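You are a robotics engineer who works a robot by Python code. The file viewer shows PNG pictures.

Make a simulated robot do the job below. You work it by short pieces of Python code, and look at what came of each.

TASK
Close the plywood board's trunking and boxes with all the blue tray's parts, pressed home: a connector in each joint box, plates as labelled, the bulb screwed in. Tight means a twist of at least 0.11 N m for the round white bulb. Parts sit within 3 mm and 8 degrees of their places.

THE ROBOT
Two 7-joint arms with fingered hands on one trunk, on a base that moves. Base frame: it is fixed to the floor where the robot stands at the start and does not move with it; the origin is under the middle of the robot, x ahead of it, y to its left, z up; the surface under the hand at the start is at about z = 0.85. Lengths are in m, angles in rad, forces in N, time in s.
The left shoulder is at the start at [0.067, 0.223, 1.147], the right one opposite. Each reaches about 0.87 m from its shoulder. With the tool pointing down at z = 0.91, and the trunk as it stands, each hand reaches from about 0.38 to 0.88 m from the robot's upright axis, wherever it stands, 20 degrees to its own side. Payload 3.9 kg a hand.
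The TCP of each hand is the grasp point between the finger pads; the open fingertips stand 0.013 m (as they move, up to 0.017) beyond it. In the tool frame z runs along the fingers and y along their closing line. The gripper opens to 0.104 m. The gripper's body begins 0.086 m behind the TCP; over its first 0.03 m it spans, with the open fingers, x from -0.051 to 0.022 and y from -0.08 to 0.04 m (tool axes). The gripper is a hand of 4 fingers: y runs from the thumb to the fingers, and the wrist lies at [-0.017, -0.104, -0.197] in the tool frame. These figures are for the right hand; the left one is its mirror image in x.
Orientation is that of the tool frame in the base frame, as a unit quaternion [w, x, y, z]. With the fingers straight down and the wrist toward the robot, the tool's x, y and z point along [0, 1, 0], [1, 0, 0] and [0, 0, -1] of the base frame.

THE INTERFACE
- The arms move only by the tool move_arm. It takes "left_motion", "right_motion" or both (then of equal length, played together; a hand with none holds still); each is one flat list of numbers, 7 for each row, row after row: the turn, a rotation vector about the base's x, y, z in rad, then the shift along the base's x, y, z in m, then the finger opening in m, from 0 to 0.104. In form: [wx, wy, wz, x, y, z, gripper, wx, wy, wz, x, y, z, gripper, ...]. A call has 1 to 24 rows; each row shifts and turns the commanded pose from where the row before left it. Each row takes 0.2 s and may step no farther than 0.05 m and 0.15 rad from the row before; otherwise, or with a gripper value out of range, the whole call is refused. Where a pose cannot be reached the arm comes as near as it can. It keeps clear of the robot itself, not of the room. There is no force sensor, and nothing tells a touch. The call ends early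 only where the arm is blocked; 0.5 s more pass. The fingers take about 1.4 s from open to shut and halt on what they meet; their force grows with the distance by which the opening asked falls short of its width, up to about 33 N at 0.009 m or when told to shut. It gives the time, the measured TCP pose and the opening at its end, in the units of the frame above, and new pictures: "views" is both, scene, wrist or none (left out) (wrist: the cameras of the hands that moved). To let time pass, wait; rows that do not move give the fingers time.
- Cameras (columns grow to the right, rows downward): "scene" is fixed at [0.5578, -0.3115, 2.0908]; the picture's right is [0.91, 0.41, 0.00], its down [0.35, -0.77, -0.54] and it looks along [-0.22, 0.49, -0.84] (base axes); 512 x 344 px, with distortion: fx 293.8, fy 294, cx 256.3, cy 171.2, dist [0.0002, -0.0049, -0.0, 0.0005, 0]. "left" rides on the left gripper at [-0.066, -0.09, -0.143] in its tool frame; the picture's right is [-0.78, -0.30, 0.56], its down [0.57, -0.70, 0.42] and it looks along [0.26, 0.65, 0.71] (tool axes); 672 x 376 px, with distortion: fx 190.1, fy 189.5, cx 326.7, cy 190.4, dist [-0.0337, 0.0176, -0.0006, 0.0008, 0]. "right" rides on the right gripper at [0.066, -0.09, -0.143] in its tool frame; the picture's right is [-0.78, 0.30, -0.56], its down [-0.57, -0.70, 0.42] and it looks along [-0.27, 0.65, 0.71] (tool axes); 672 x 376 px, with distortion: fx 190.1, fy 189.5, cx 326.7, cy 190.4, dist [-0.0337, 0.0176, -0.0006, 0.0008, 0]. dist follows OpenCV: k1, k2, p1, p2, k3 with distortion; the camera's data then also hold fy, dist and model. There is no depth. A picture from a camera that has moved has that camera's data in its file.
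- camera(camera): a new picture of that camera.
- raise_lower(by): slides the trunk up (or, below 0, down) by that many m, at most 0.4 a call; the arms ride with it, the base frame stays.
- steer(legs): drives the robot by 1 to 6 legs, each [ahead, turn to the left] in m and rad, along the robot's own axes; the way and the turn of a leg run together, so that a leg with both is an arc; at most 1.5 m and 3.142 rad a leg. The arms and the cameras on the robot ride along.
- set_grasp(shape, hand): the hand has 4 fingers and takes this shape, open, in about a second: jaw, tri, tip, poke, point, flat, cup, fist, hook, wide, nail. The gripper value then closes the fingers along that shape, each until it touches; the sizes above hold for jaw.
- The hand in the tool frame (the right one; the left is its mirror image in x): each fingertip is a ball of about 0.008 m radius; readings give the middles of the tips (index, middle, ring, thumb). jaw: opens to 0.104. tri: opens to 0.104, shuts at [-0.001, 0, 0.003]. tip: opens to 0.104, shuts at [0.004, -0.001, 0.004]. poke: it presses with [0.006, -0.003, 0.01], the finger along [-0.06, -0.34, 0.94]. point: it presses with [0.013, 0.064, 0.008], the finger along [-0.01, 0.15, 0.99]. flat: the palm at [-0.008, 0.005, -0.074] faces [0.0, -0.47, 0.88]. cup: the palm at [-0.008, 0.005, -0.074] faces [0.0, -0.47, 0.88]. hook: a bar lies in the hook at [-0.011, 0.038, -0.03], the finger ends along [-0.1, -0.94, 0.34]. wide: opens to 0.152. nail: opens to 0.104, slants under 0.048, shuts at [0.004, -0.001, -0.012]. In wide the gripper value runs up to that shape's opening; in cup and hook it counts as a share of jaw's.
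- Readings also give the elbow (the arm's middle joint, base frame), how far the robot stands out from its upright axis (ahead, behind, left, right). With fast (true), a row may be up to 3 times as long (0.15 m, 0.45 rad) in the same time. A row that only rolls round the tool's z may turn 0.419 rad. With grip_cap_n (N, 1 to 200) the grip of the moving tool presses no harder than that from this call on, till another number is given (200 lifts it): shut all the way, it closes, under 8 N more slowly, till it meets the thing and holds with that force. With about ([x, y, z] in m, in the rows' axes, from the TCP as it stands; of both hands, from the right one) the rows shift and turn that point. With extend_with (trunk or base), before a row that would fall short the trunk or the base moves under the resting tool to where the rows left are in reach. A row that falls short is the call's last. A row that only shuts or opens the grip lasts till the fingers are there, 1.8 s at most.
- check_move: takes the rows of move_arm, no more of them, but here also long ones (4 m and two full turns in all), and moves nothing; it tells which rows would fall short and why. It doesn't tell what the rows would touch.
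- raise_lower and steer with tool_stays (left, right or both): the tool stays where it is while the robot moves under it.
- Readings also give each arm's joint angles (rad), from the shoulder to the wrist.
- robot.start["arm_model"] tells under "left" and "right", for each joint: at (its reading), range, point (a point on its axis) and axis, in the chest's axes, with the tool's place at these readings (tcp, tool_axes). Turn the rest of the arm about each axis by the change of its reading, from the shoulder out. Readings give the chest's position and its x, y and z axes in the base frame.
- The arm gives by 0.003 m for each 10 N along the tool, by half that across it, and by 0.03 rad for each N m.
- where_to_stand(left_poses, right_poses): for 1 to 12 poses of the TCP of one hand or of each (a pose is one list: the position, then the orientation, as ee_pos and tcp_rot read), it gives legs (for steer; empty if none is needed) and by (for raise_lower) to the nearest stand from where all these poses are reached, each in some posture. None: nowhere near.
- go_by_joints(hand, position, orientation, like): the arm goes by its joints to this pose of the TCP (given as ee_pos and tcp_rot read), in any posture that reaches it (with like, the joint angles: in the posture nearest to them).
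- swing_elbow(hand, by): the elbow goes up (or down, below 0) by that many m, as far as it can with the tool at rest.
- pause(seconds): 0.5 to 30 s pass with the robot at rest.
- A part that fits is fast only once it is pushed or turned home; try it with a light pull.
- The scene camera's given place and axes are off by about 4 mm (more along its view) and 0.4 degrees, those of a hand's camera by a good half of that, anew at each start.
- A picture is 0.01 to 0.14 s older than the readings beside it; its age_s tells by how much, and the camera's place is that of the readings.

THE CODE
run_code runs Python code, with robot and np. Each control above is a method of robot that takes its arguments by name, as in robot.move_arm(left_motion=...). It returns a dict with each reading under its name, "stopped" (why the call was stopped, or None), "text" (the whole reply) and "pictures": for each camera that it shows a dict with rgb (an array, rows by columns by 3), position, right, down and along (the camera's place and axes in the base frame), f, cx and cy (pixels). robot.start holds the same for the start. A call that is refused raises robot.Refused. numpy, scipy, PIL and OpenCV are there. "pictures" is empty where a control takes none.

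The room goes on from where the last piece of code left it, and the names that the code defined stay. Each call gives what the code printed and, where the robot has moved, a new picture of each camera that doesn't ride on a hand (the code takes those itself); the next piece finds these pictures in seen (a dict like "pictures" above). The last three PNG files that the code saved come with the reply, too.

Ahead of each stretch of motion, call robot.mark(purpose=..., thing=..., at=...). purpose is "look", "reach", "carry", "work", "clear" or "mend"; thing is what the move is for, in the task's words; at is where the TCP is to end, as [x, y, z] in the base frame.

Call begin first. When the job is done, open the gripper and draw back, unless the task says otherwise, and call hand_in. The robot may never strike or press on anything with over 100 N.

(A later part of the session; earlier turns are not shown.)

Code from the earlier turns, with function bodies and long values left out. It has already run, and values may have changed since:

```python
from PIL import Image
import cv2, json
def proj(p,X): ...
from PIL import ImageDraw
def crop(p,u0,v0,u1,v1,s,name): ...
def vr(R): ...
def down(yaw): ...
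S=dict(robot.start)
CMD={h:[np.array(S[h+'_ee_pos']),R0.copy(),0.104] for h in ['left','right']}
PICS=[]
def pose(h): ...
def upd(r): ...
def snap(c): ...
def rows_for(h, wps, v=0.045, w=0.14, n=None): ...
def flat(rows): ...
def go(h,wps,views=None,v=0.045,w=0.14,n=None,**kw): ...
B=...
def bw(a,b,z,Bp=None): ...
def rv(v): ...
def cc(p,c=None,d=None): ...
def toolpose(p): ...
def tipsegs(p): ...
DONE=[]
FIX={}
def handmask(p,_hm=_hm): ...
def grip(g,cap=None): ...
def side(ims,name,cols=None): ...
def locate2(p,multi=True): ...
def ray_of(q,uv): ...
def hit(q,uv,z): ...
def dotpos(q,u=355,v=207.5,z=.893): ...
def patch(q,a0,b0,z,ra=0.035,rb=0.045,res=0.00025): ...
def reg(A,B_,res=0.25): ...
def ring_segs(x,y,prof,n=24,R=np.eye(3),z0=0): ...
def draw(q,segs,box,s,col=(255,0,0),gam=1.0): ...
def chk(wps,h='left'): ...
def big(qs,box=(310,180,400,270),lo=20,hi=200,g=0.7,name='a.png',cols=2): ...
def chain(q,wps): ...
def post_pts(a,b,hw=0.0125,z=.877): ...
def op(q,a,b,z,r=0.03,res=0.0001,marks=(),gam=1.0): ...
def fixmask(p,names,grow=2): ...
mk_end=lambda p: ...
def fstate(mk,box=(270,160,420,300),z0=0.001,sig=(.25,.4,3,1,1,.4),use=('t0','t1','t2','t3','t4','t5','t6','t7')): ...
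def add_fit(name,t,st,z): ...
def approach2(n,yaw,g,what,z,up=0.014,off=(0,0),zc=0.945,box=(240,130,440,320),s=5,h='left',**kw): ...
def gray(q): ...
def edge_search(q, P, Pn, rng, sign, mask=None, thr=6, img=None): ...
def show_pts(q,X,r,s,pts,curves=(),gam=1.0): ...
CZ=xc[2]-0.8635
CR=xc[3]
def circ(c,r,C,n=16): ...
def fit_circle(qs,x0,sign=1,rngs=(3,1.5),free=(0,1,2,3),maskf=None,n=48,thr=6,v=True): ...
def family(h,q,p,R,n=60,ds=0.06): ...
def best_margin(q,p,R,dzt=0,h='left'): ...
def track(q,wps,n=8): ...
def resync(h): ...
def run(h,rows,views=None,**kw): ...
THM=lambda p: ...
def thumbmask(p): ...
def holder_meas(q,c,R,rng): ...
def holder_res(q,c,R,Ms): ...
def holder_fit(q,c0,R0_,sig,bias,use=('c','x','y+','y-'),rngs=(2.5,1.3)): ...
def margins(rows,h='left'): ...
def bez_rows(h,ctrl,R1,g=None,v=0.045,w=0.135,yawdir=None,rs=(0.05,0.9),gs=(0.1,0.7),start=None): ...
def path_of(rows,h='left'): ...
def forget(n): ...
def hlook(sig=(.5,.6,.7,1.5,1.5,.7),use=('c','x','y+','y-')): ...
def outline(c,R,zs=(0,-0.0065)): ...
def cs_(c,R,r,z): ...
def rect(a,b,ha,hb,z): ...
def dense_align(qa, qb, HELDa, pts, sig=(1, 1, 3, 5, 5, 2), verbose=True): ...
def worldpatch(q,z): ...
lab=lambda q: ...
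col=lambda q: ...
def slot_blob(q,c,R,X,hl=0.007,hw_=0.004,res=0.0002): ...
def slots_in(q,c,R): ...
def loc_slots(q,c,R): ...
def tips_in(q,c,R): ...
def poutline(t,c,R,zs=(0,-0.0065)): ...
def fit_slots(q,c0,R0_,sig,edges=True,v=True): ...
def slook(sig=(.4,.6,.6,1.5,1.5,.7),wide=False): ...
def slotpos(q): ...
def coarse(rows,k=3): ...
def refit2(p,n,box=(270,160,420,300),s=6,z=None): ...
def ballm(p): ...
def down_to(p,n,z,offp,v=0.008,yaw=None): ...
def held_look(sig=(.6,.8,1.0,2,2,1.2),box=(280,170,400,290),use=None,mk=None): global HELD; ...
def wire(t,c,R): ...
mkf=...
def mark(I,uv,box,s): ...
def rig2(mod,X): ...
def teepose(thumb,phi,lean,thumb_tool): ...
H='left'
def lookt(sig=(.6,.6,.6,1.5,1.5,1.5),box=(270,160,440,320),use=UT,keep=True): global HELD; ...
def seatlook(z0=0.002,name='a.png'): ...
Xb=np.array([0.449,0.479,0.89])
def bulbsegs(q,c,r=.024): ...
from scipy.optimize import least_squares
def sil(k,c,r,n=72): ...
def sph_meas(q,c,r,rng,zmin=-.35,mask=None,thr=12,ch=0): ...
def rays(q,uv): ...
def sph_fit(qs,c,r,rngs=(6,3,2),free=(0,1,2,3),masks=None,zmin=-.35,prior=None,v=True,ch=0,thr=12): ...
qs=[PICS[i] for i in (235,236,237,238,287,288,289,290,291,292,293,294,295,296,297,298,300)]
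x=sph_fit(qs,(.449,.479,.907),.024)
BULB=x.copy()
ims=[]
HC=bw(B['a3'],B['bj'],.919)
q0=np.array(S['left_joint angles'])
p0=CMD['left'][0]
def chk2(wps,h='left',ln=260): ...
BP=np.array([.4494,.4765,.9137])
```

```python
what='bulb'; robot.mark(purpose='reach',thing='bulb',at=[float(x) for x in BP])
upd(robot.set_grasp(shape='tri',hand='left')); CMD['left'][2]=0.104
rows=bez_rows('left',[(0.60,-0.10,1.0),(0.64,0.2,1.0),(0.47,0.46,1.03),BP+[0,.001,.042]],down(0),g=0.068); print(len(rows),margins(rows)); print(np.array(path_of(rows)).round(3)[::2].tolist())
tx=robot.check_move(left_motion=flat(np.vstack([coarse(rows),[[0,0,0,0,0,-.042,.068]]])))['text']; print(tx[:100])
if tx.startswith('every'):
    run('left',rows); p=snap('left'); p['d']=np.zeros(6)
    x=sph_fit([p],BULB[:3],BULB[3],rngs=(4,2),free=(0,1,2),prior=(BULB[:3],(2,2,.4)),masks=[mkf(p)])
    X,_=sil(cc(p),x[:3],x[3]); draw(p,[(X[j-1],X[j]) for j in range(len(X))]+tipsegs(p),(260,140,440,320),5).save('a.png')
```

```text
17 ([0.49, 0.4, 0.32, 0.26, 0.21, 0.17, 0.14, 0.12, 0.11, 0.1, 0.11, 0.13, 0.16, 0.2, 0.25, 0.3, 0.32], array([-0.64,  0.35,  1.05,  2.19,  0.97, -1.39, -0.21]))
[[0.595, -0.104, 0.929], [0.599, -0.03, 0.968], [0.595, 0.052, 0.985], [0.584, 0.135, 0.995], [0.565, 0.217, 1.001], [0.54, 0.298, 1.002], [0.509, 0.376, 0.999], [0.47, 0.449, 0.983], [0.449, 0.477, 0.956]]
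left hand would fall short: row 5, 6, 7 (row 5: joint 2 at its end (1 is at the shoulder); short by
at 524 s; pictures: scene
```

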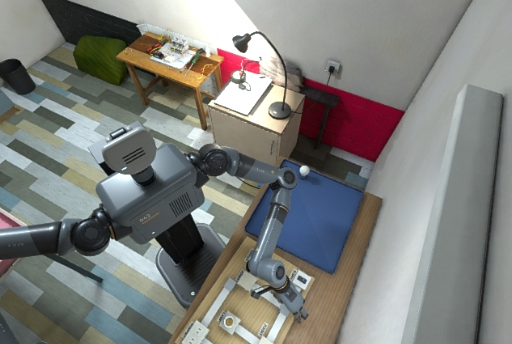

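```python
print(tx[:600])
for ctrl,yp in (([(0.60,-0.10,.98),(0.70,0.2,.97),(0.52,0.48,1.01)],0),([(0.60,-0.10,.98),(0.70,0.2,.97),(0.52,0.48,1.01)],20),([(0.60,-0.10,.98),(0.70,0.2,.97),(0.52,0.48,1.01)],-17),([(0.60,-0.10,.98),(0.66,0.2,.96),(0.50,0.48,1.0)],-17),([(0.60,-0.10,.98),(0.66,0.2,.96),(0.50,0.48,1.0)],20),([(0.60,-0.10,.98),(0.74,0.25,.96),(0.54,0.5,1.0)],10)):
    rows=bez_rows('left',ctrl+[BP+[0,.001,.042]],down(yp),g=0.068)
    tx=robot.check_move(left_motion=flat(np.vstack([rows,[[0,0,0,0,0,-.042,.068]]])))['text']; m=margins(rows); print(ctrl,yp,len(rows),min(m[0]),m[1],tx[:130])
```

```text
left hand would fall short: row 5, 6, 7 (row 5: joint 2 at its end (1 is at the shoulder); short by 0.095 m and 0.035 rad; another posture of the arm reaches the last pose; with extend_with the robot looks for a place from which the rows are in reach)
left fingertips at the last pose, as now bent (base frame): [[0.508, 0.465, 0.911], [0.51, 0.488, 0.91], [0.443, 0.507, 0.968], [0.39, 0.477, 0.914]]
[(0.6, -0.1, 0.98), (0.7, 0.2, 0.97), (0.52, 0.48, 1.01)] 0 17 0.25 [-0.65  0.35  1.05  2.19  0.97 -1.39 -0.21] left hand would fall short: row 15 (row 15: joint 2 at its end (1 is at the shoulder); short by 0.015 m and 0.0 rad; another postu
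[(0.6, -0.1, 0.98), (0.7, 0.2, 0.97), (0.52, 0.48, 1.01)] 20 17 0.23 [-0.64  0.29  0.95  2.27  0.66 -1.37  0.17] left hand would fall short: row 16 (row 16: joint 2 at its end (1 is at the shoulder); short by 0.029 m and 0.0 rad; another postu
[(0.6, -0.1, 0.98), (0.7, 0.2, 0.97), (0.52, 0.48, 1.01)] -17 17 0.28 [-0.65  0.43  1.09  2.09  1.21 -1.45 -0.51] every row is in reach
left fingertips at the last pose, as now bent (base frame): [[0.502, 0.449, 0.911], [0.511, 0.47, 0.91], [0.
[(0.6, -0.1, 0.98), (0.66, 0.2, 0.96), (0.5, 0.48, 1.0)] -17 17 0.22 [-0.65  0.43  1.09  2.09  1.21 -1.45 -0.51] every row is in reach
left fingertips at the last pose, as now bent (base frame): [[0.502, 0.449, 0.91], [0.511, 0.47, 0.909], [0.
[(0.6, -0.1, 0.98), (0.66, 0.2, 0.96), (0.5, 0.48, 1.0)] 20 17 0.17 [-0.64  0.29  0.95  2.27  0.66 -1.37  0.17] left hand would fall short: row 16, 17 (row 16: joint 2, 7 at its end (1 is at the shoulder); short by 0.023 m and 0.0 rad; anothe
[(0.6, -0.1, 0.98), (0.74, 0.25, 0.96), (0.54, 0.5, 1.0)] 10 18 0.28 [-0.64  0.32  1.    2.24  0.82 -1.37 -0.02] left hand would fall short: row 17, 18 (row 17: joint 2 at its end (1 is at the shoulder); short by 0.033 m and 0.0 rad; another p
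at 529 s; pictures: scene
```

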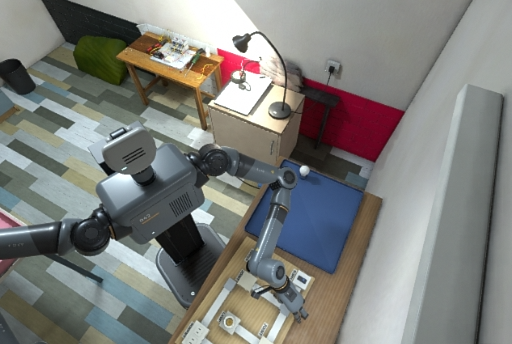

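```python
ctrl=[(0.60,-0.10,.98),(0.67,0.2,.965),(0.50,0.48,1.005)]
for yp in (-17,-30):
    rows=bez_rows('left',ctrl+[BP+[0,.001,.042]],down(yp),g=0.068)
    r2=bez_rows('left',[BP+[0,0,.09],(0.68,0.3,1.0),(0.60,-0.1,1.04),(HC[0],HC[1],1.07),(HC[0],HC[1],1.0)],down(0),start=(BP,down(yp),.068))
    allr=np.vstack([coarse(rows,2),[[0,0,0,0,-.001,-.042,.068]],coarse(r2,2),[[0,0,0,0,0,-.04,.068],[0,0,-np.radians(200),0,0,0,.068]]])
    print(len(allr),robot.check_move(left_motion=flat(allr))['text'][:200]); print(np.array(path_of(rows)).round(3)[::2].tolist())
```

```text
23 every row is in reach
left fingertips at the last pose, as now bent (base frame): [[0.369, -0.22, 0.957], [0.359, -0.241, 0.956], [0.416, -0.282, 1.014], [0.476, -0.272, 0.96]]
[[0.596, -0.101, 0.927], [0.606, -0.022, 0.953], [0.607, 0.061, 0.965], [0.599, 0.144, 0.972], [0.584, 0.226, 0.976], [0.561, 0.307, 0.979], [0.528, 0.384, 0.98], [0.483, 0.454, 0.973], [0.449, 0.478, 0.956]]
23 every row is in reach
left fingertips at the last pose, as now bent (base frame): [[0.369, -0.22, 0.957], [0.359, -0.241, 0.956], [0.416, -0.282, 1.014], [0.476, -0.272, 0.96]]
[[0.596, -0.101, 0.927], [0.606, -0.022, 0.953], [0.607, 0.061, 0.965], [0.599, 0.144, 0.972], [0.584, 0.226, 0.976], [0.561, 0.307, 0.979], [0.528, 0.384, 0.98], [0.483, 0.454, 0.973], [0.449, 0.478, 0.956]]
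at 531 s; pictures: scene
```

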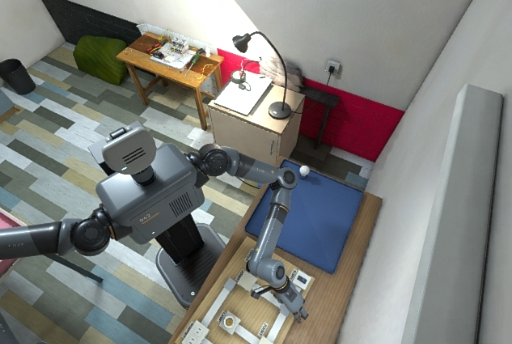

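```python
rows=bez_rows('left',ctrl+[BP+[0,.001,.040]],down(-24),g=0.068)
robot.mark(purpose='reach',thing='bulb',at=[float(x) for x in BP])
run('left',rows); p=snap('left'); p['d']=np.zeros(6)
x=sph_fit([p],BULB[:3],BULB[3],rngs=(4,2),free=(0,1,2),prior=(BULB[:3],(2,2,.4)),masks=[mkf(p)])
X,_=sil(cc(p),x[:3],x[3]); draw(p,[(X[j-1],X[j]) for j in range(len(X))]+tipsegs(p),(260,140,440,320),5).save('a.png')
tp,tR=toolpose(p); print(tp, tR.T@(x[:3]-tp)*1e3, S['left_fingertips'])
```

```text
left t=535.5 pos [0.4512 0.4769 0.9538] err mm [ 1.8 -0.6  0.1] rot err [0.16 0.38 0.33] gap 0.0695 q [ 0.9   2.5  -2.19  1.93  0.38  0.51  1.04]
sphere [0.4497 0.4757 0.9077 0.0231] [(43, 0.01, 0.11)]
[0.45138246 0.47647812 0.95315089] [-1.44688132 -0.99633673 45.40747355] [[-0.0111, 0.0418, 0.0039], [0.0106, 0.0419, 0.0034], [0.0305, -0.0067, -0.054], [0.0005, -0.0417, 0.0034]]
at 535 s; pictures: scene, a.png
```

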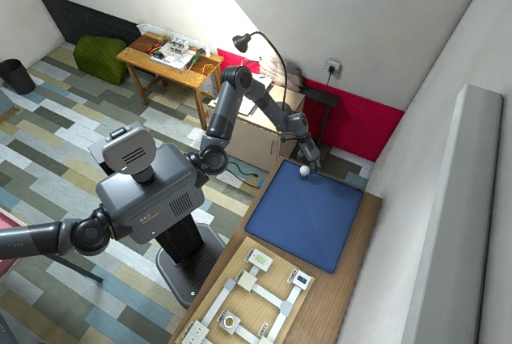

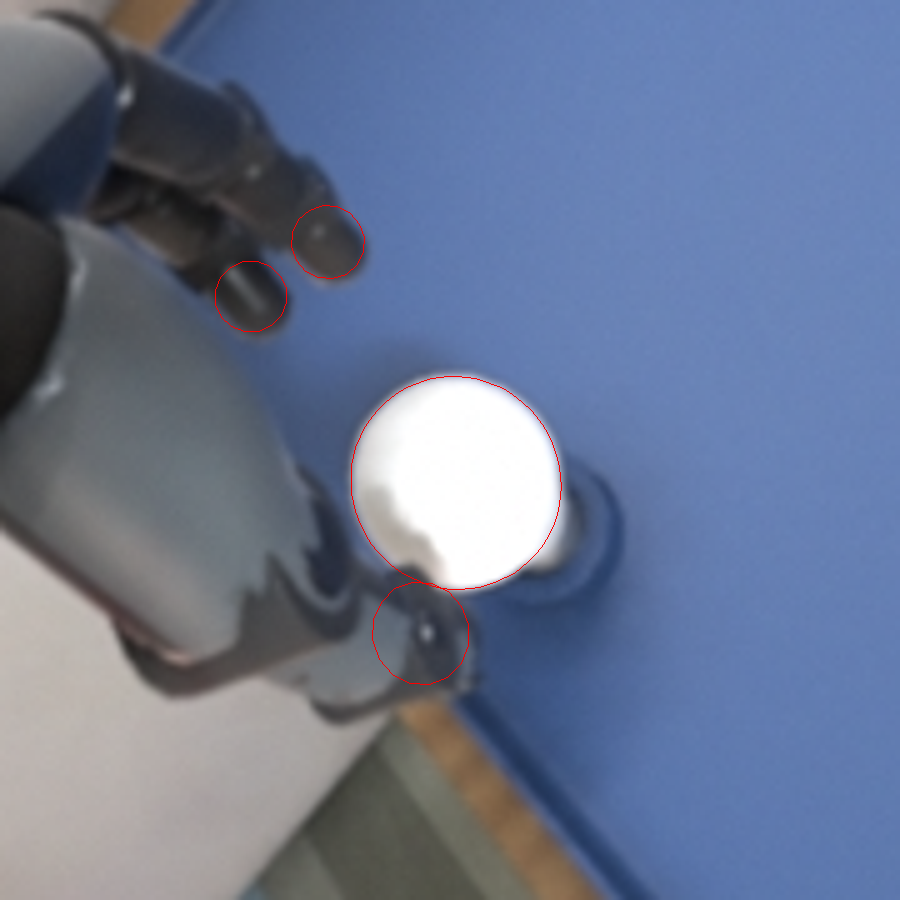

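```python
print(S['left_elbow'])
BC=x[:3].copy(); d=BC-tR@np.array([-.0003,.0012,.005])-tp; c0=CMD['left'][0].copy()
rows=rows_for('left',[(c0+d*[1,1,.45],None,0.064),(c0+d*[1,1,.85],None,0.058),(c0+d,None,0.054)],n=1); print(robot.check_move(left_motion=flat(rows))['text'][:60])
run('left',rows)
def bulblook(c,sig=(2,2,.5),rngs=(4,2),box=(260,150,420,310),name='a.png',loc=False,zmin=-.35,**kw):
    p=snap('left'); p['d']=np.zeros(6)
    m=mkf(p); x=sph_fit([p],c,BULB[3],rngs=rngs,free=(0,1,2),prior=(np.array(c),sig),masks=[m],zmin=zmin,**kw)
    X,_=sil(cc(p),x[:3],x[3]); I=draw(p,[(X[j-1],X[j]) for j in range(0,len(X),2)]+tipsegs(p),box,6); D=ImageDraw.Draw(I)
    for u in p['sm']: a=(u+.5-box[:2])*6; D.ellipse([a[0]-1,a[1]-1,a[0]+1,a[1]+1],fill=(0,200,0))
    I.save(name); tp,tR=toolpose(p); print('tool',tp.round(4),'in tool',(tR.T@(x[:3]-tp)*1e3).round(2),'gap',S['left_finger_gap'],np.round(p['tips'][[0,1,3]]*1e3,1).tolist()); p['bc']=x[:3]; return p
p=bulblook(BC)
```

```text
[0.1523, 0.4074, 1.4002]
every row is in reach
left fingertips at the last pose, as n
left t=536.5 pos [0.4466 0.4778 0.9151] err mm [-0.1  0.3  1.8] rot err [0.26 0.44 0.33] gap 0.0516 q [ 0.91  2.4  -2.27  1.93  0.62  0.47  0.8 ]
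sphere [0.449  0.4778 0.9077 0.0231] [(26, -0.02, 0.17)]
tool [0.4465 0.4789 0.9144] in tool [-0.03  2.83  6.67] gap 0.0516 [[-10.5, 33.9, 3.8], [10.9, 33.2, 4.5], [-0.2, -31.8, 2.7]]
at 536 s; pictures: scene, a.png
```

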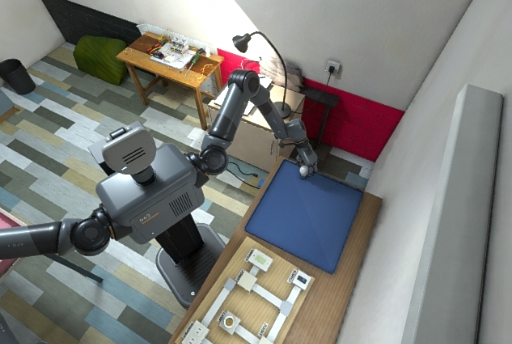

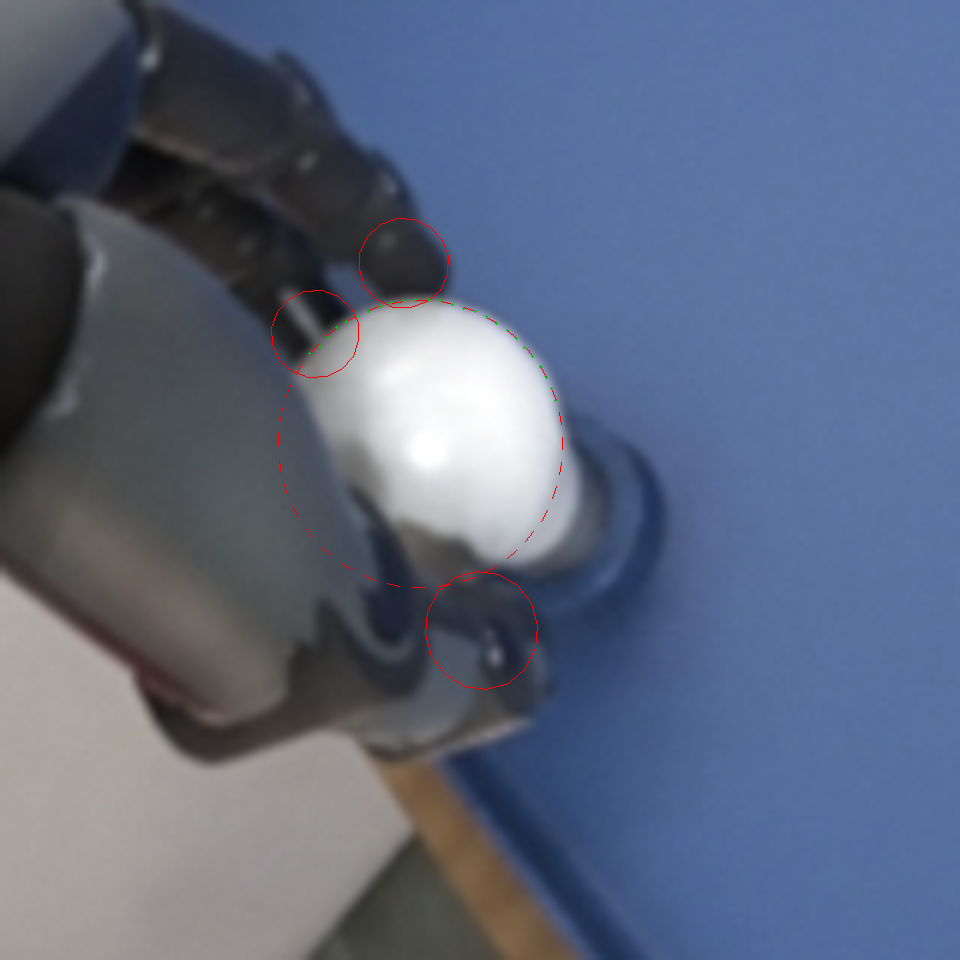

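```python
go('left',[(CMD['left'][0]+[0,0,-.0018],None,0.05)],n=1); grip(0.03,7); upd(robot.pause(seconds=0.5))
p=bulblook(p['bc'],sig=(2,2,.3),name='b.png'); tp,tR=toolpose(p); BH=tR.T@(p['bc']-tp)
print(robot.check_move(left_motion=[0,0,0,0,0,.035,.03])['text'][:40])
```

```text
left t=537.2 pos [0.4472 0.4764 0.9125] err mm [ 0.5 -1.1  1. ] rot err [0.26 0.44 0.33] gap 0.0489 q [ 0.87  2.39 -2.25  1.94  0.68  0.48  0.76]
left t=538.5 pos [0.4472 0.4765 0.9127] err mm [ 0.5 -1.   1.2] rot err [0.26 0.44 0.33] gap 0.0384 q [ 0.87  2.39 -2.25  1.94  0.68  0.48  0.76]
sphere [0.445  0.4771 0.9076 0.0231] [(25, -0.02, 0.12)]
tool [0.4451 0.4775 0.9115] in tool [-0.46  0.13  3.84] gap 0.0392 [[-8.4, 26.7, 4.2], [12.2, 25.5, 3.9], [-0.4, -28.9, 2.2]]
every row is in reach
left fingertips at
at 539 s; pictures: scene, b.png
```

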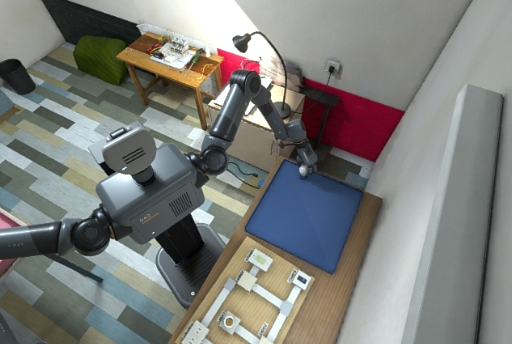

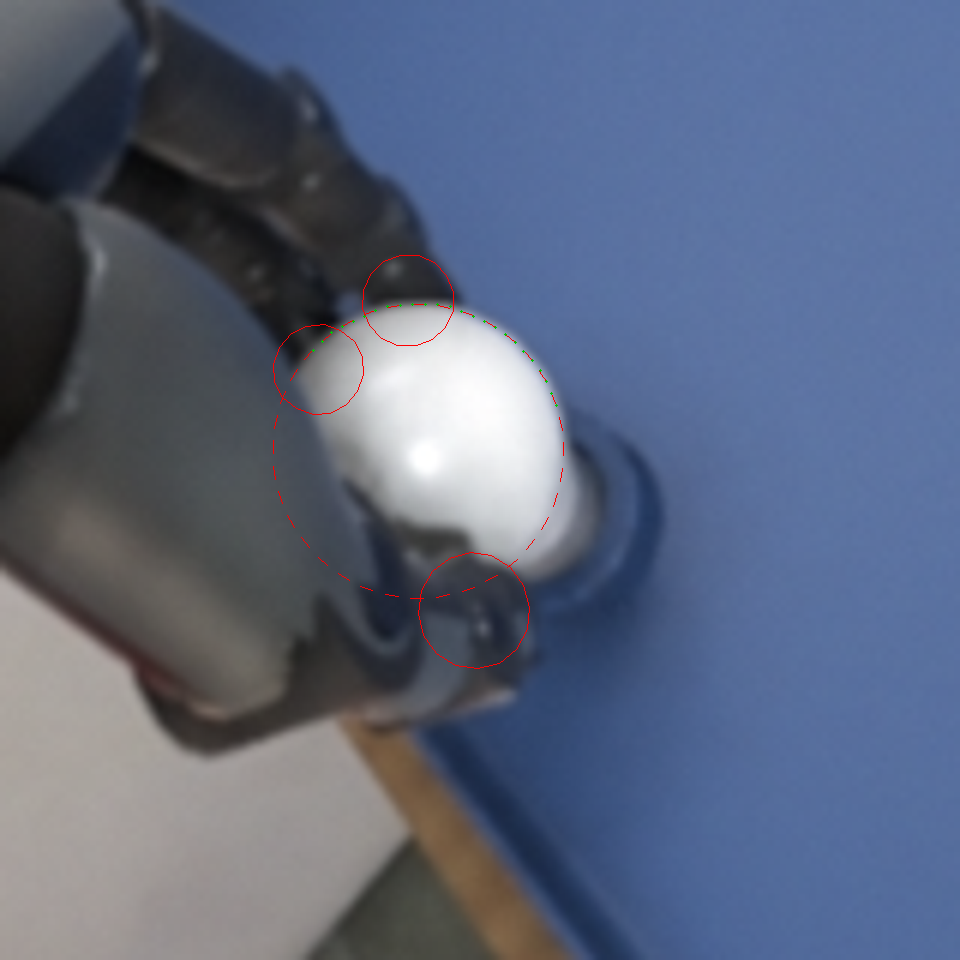

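```python
robot.mark(purpose='carry',thing='bulb',at=[float(HC[0]),float(HC[1]),.985])
go('left',[(CMD['left'][0]+[0,0,.008],None,None),(CMD['left'][0]+[0,0,.02],None,None),(CMD['left'][0]+[0.002,0,.038],None,None)],n=1)
tp,tR=pose('left'); p=bulblook(tp+tR@BH,sig=(1.5,1.5,.5),rngs=(4,2),name='b.png'); tp,tR=toolpose(p); BH=tR.T@(p['bc']-tp)
def bulbwire(p,c,ax,prof=((.022,.0165),(.030,.0135),(.036,.0132),(.050,.0128),(.057,.005))):
    k=cc(p); X,_=sil(k,c,BULB[3]); s=[(X[j-1],X[j]) for j in range(0,len(X),2)]; a=np.cross(ax,[1,0,0.]); a/=np.linalg.norm(a); b=np.cross(ax,a)
    for dd,r in prof:
        C=np.array([c+ax*dd+r*(np.cos(t)*a+np.sin(t)*b) for t in np.linspace(0,2*np.pi,41)]); s+=[(C[j-1],C[j]) for j in range(1,41,2)]
    return s
side([draw(p,[],(300,195,380,275),8),draw(p,bulbwire(p,p['bc'],np.array([0,0,-1.])),(300,195,380,275),8)],'a.png',2)
```

```text
left t=540.2 pos [0.4501 0.4773 0.9517] err mm [ 1.4 -0.2  2.2] rot err [0.26 0.44 0.33] gap 0.0386 q [ 0.71  2.46 -2.09  1.98  0.62  0.52  0.87]
sphere [0.4477 0.4774 0.9477 0.0231] [(25, 0.0, 0.17)]
tool [0.4494 0.4778 0.9497] in tool [-1.09 -1.36  2.06] gap 0.0386 [[-8.4, 26.7, 4.2], [12.2, 25.5, 3.9], [-0.4, -28.9, 2.2]]
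at 540 s; pictures: scene, b.png, a.png
```

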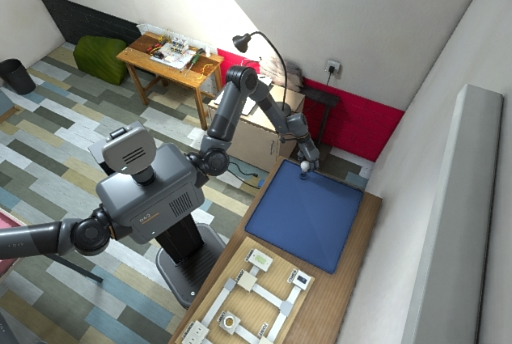

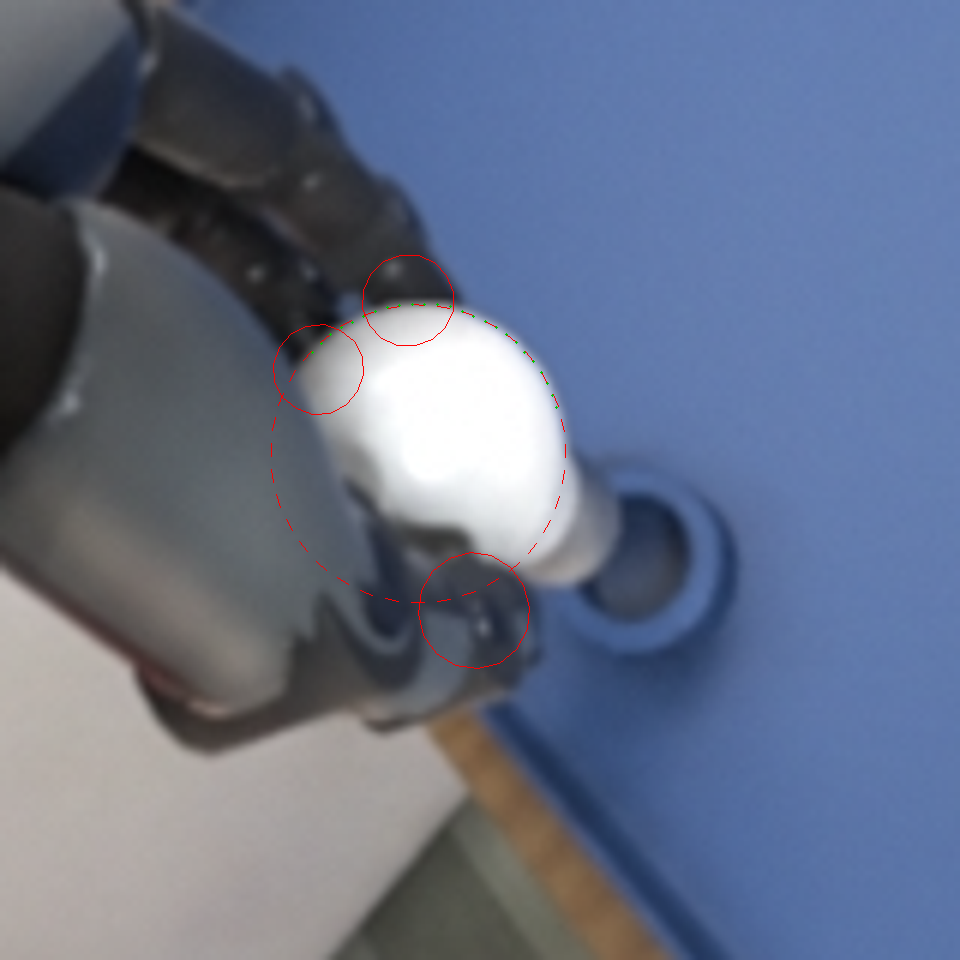

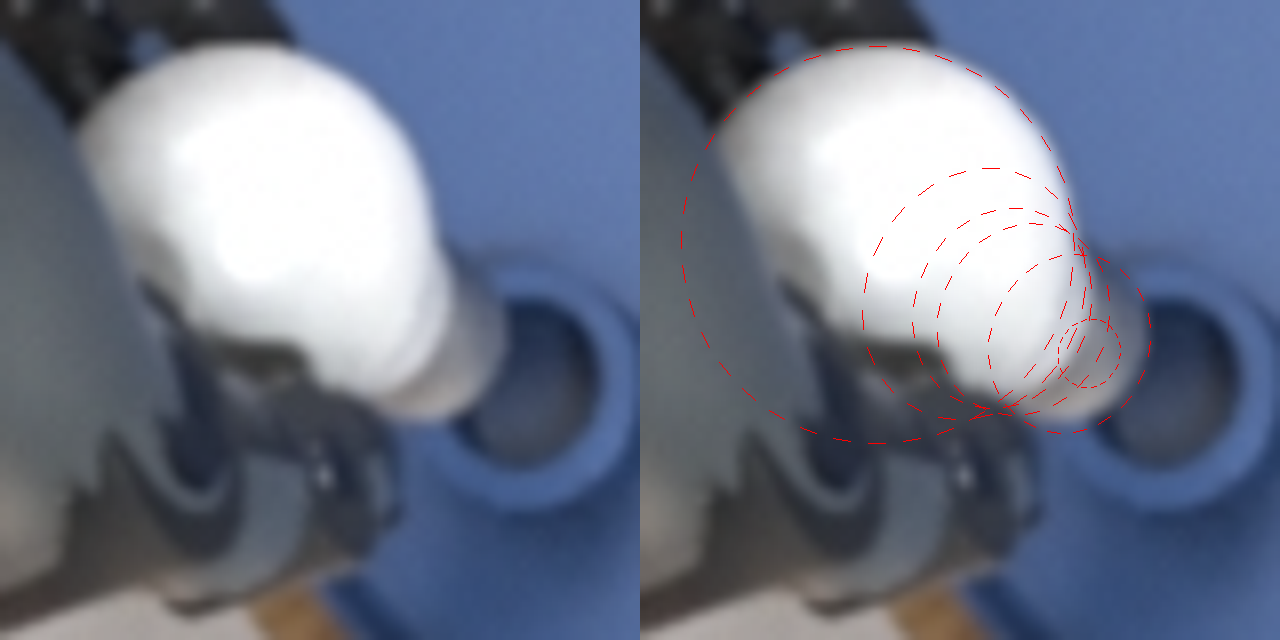

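```python
pg=PICS[p['id']-1]; pb=PICS[p['id']-2]; pa=PICS[p['id']-3]; print(pg['t'],pb['t'],pa['t'])
BH=np.array([-.0004,.0002,.004])
def ringsegs(c,rs=((0,.0145),(0,.020),(-.012,.020))):
    s=[]
    for z,r in rs:
        C=np.array([c+[r*np.cos(t),r*np.sin(t),z] for t in np.linspace(0,2*np.pi,41)]); s+=[(C[j-1],C[j]) for j in range(1,41,2)]
    return s
RC=np.array([.4494,.4765,.8625])
ims=[]
for q in (pa,pb,pg,p):
    ims.append(draw(q,ringsegs(RC),(325,210,395,280),8,gam=.7))
side(ims,'a.png',2)
for q in (pb,pg):
    tp,tR=toolpose(q); print((tR.T@(RC-tp)*1e3).round(1))
```

```text
539.0 536.5 535.5
[-1.1  4.  51.8]
[ 0.7  4.7 48.9]
at 540 s; pictures: a.png
```

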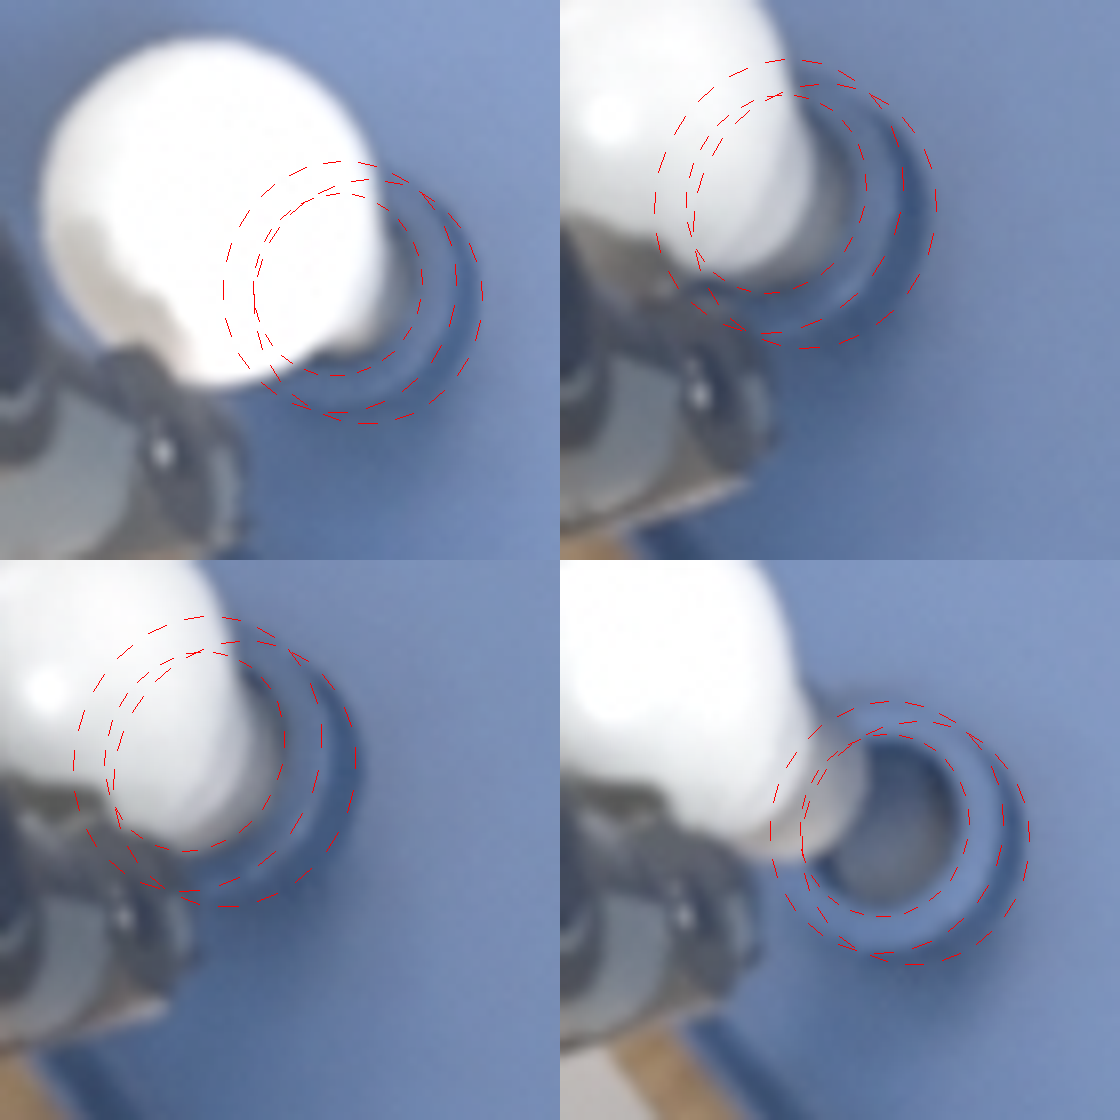

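```python
AX=np.array([.0002,.0023,.0455]); AX/=np.linalg.norm(AX)
tp,tR=toolpose(p)
side([draw(p,bulbwire(p,tp+tR@BH,tR@AX,prof=((.029,.0138),(.050,.0128))),(315,205,380,270),10)],'a.png',1)
def align(ax_t,yaw):
    R1=down(yaw); a=R1@ax_t; v=np.cross(a,[0,0,-1.]); return rv(v/np.linalg.norm(v)*np.arcsin(np.linalg.norm(v)))@R1
for yh in (10,0,-10):
    R1=align(AX,yh); hp=np.array([HC[0],HC[1],.919+.057+.012])-R1@BH
    rows=bez_rows('left',[(0.50,0.47,1.0),(0.68,0.25,1.0),(0.56,-0.12,1.04),hp+[0.0,0,.06],hp],R1,rs=(.35,.95))
    allr=np.vstack([rows,[[0,0,0,0,0,-.03,.03],[0,0,-np.radians(200),0,0,0,.03]]]) if len(rows)<=22 else np.vstack([coarse(rows,2),[[0,0,0,0,0,-.03,.03],[0,0,-np.radians(200),0,0,0,.03]]])
    print(yh,len(rows),robot.check_move(left_motion=flat(allr))['text'][:200])
print(np.array(path_of(rows)).round(3)[::2].tolist())
```

```text
10 21 every row is in reach
left fingertips at the last pose, as now bent (base frame): [[0.395, -0.237, 0.957], [0.392, -0.257, 0.957], [0.414, -0.28, 1.026], [0.448, -0.255, 0.961]]
0 21 every row is in reach
left fingertips at the last pose, as now bent (base frame): [[0.397, -0.233, 0.957], [0.391, -0.252, 0.957], [0.409, -0.279, 1.026], [0.447, -0.26, 0.961]]
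-10 21 every row is in reach
left fingertips at the last pose, as now bent (base frame): [[0.401, -0.229, 0.957], [0.392, -0.247, 0.957], [0.405, -0.277, 1.026], [0.445, -0.265, 0.961]]
[[0.466, 0.469, 0.962], [0.515, 0.406, 0.983], [0.546, 0.33, 0.995], [0.561, 0.248, 1.004], [0.565, 0.165, 1.012], [0.558, 0.082, 1.019], [0.542, 0.001, 1.025], [0.517, -0.079, 1.029], [0.483, -0.155, 1.029], [0.44, -0.226, 1.02], [0.419, -0.25, 0.992]]
at 540 s; pictures: scene, a.png
```

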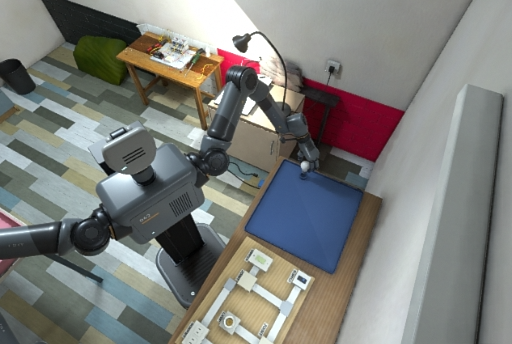

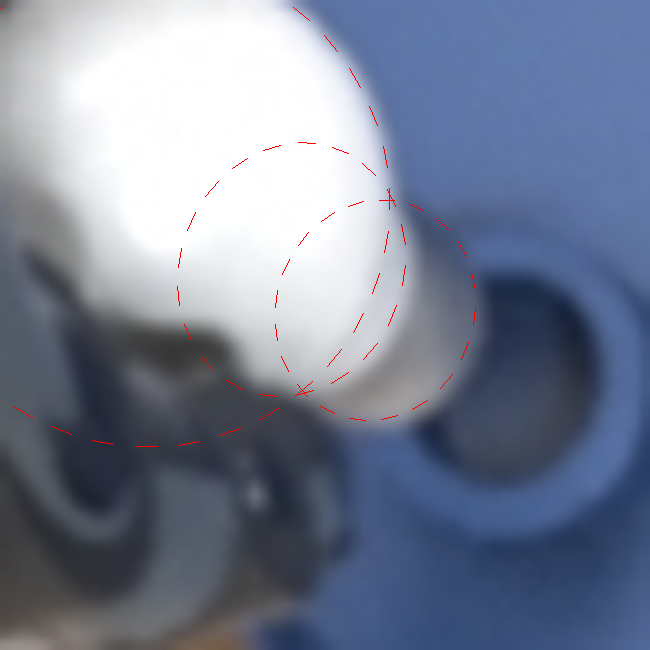

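```python
AX=np.array([.0000,.0019,.0455]); AX/=np.linalg.norm(AX)
R1=align(AX,0); hp=np.array([HC[0],HC[1],.919+.057+.012])-R1@BH
rows=bez_rows('left',[(0.50,0.47,1.0),(0.68,0.25,1.0),(0.56,-0.12,1.04),hp+[0.0,0.001,.06],hp+[0,.001,0]],R1,rs=(.35,.95))
robot.mark(purpose='carry',thing='bulb',at=[float(x) for x in hp]); run('left',rows)
print(CZ,CR)
p=snap('left'); crop(p,240,130,460,330,5,'a.png'); print(S['left_elbow'])
```

```text
left t=544.9 pos [ 0.4189 -0.249   0.991 ] err mm [ 0.1  0.2 -1. ] rot err [0.   0.36 0.16] gap 0.0368 q [ 1.32  0.57 -1.4   2.05  0.86 -1.82  2.16]
0.024379411614882107 0.01345429080906397
[0.4547, 0.0929, 1.2056]
at 545 s; pictures: scene, a.png
```

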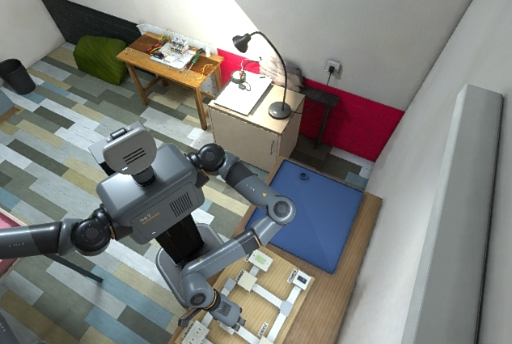

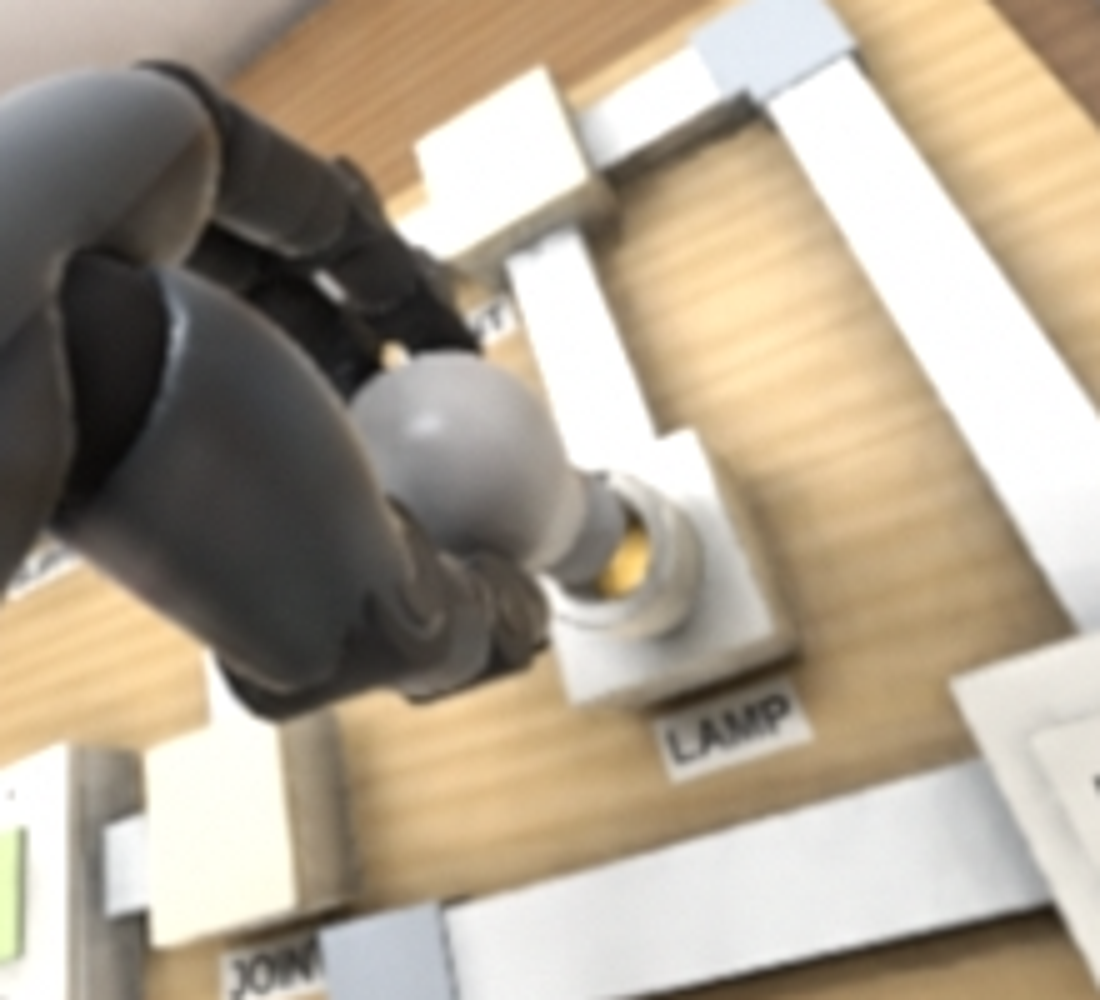

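```python
def hull_mask(p,X,grow=4):
    m=np.zeros(p['rgb'].shape[:2],np.uint8); cv2.fillConvexPoly(m,cv2.convexHull(np.round(proj(cc(p),X)).astype(np.int32)),1); return cv2.dilate(m,np.ones((2*grow+1,2*grow+1),np.uint8))
def cz(c,r,n=40): return np.array([np.array(c)+[r*np.cos(t),r*np.sin(t),0] for t in np.linspace(0,2*np.pi,n+1)])
def dash(C): return [(C[j-1],C[j]) for j in range(1,len(C),2)]
def bloc(p,bc=None):
    p['d']=np.zeros(6); tp,tR=toolpose(p); bc=tp+tR@BH if bc is None else bc
    X=np.vstack([sil(cc(p),bc,.0235)[0],cz(bc+[0,0,-.05],.014)]); X2=np.vstack([cz((HC[0],HC[1],.919),.0195),cz((HC[0],HC[1],.894),.0195)])
    p['mask']=handmask(p)|hull_mask(p,X)|hull_mask(p,X2,2); p['skip']=tuple(d for d in DONE if d!='tee')
    tp,tR=locate2(p); print('tool',tp.round(4),'vs cmd',((tp-CMD[H][0])*1e3).round(1),np.degrees(vr(tR@CMD[H][1].T)).round(2),'n',len(p['meas']),'d',p['d'].round(2),'gap',S['left_finger_gap'],np.round(p['tips'][[0,1,3]]*1e3,1).tolist()); return tp,tR
def bshow(p,name='a.png',box=(300,185,400,275),s=10,bc=None,ax=None):
    tp,tR=toolpose(p); bc=tp+tR@BH if bc is None else bc; ax=tR@AX if ax is None else ax
    segs=bulbwire(p,bc,ax,prof=((.0305,.0138),(.053,.0128)))
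    I=draw(p,segs,box,s); D=ImageDraw.Draw(I)
    for sg in dash(cz((HC[0],HC[1],.8932+CZ),CR))+dash(cz((HC[0],HC[1],.919),.0195))+dash(cz((HC[0],HC[1],.8932),.0195)):
        uv=(proj(cc(p),np.array(sg))+.5-np.array(box[:2]))*s; D.line([tuple(uv[0]),tuple(uv[1])],fill=(0,160,255))
    if name: I.save(name)
    print('globe',((bc-HC)*1e3).round(1),'cap end',((bc+ax*.053-HC)*1e3).round(1)); return I
tp,tR=bloc(p); bshow(p)
```

```text
tool [ 0.4193 -0.2502  0.9913] vs cmd [ 0.5 -1.  -0.7] [0.01 0.42 0.44] n 720 d [-0.08 -0.11 -0.24  0.48 -2.72  0.32] gap 0.0368 [[-8.4, 26.7, 4.2], [11.4, 25.9, 4.7], [0.2, -27.8, 2.8]]
globe [ 0.5 -0.  68.3] cap end [ 0.1 -0.  15.3]
at 545 s; pictures: a.png
```

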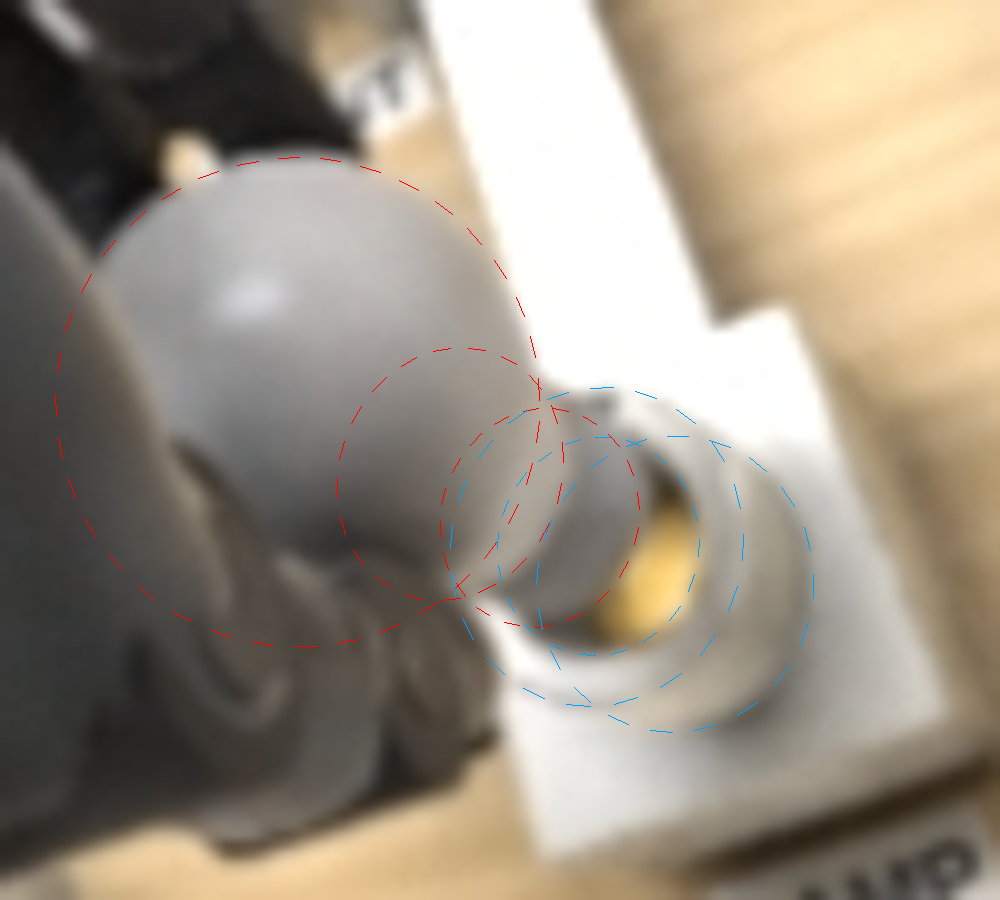

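```python
I=draw(p,[],(340,215,380,255),22); D=ImageDraw.Draw(I)
for k in range(0,40,5): D.text((k*22+2,2),str(340+k),fill=(255,0,0)); D.text((2,k*22+2),str(215+k),fill=(255,0,0))
cols=[(255,0,0),(0,200,0),(0,120,255)]
for (dx,dy),col in zip(((0,0),(-.6,1.0),(-1.2,2.0)),cols):
    C=cz(tp+tR@(BH+AX*.052+np.array([dx,dy,0])*1e-3),.013)
    for sg in dash(C):
        uv=(proj(cc(p),np.array(sg))+.5-np.array([340,215]))*22; D.line([tuple(uv[0]),tuple(uv[1])],fill=col)
I.save('a.png')
```

```text
at 545 s; pictures: a.png
```

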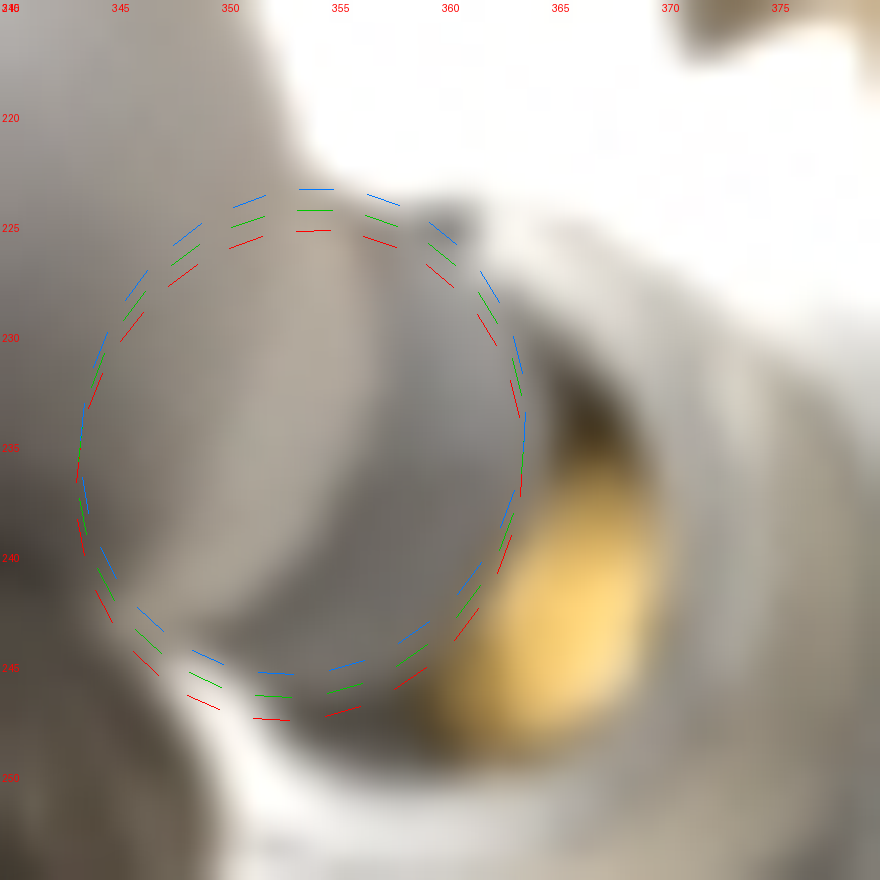

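```python
BH=np.array([-.0004,.0006,.004]); AX=np.array([-.0008,.0026,.052]); AX/=np.linalg.norm(AX)
def bstep(p,zc,yaw,v=.006,ax=None):
    tp,tR=toolpose(p); R1=align(AX,yaw); tgt=np.array([HC[0],HC[1],zc])-R1@BH
    go('left',[(tgt-(tp-CMD['left'][0]),R1@tR.T@CMD['left'][1],None)],v=v)
bstep(p,.919+.0545,0); p=snap('left'); tp,tR=bloc(p); bshow(p);
```

```text
left t=545.7 pos [ 0.4161 -0.2497  0.9791] err mm [-1.8 -0.5  0.9] rot err [0.09 0.47 0.12] gap 0.0368 q [ 1.31  0.56 -1.43  2.03  0.84 -1.81  2.15]
tool [ 0.418  -0.2505  0.9782] vs cmd [ 0.1 -1.3 -0. ] [0.08 0.33 0.31] n 690 d [-0.03 -0.05 -0.13  0.88 -1.71  0.51] gap 0.0368 [[-8.4, 26.7, 4.2], [11.4, 25.9, 4.7], [0.2, -27.8, 2.8]]
globe [-0.4 -0.3 55.2] cap end [-0.3 -0.2  2.2]
at 546 s; pictures: scene, a.png
```

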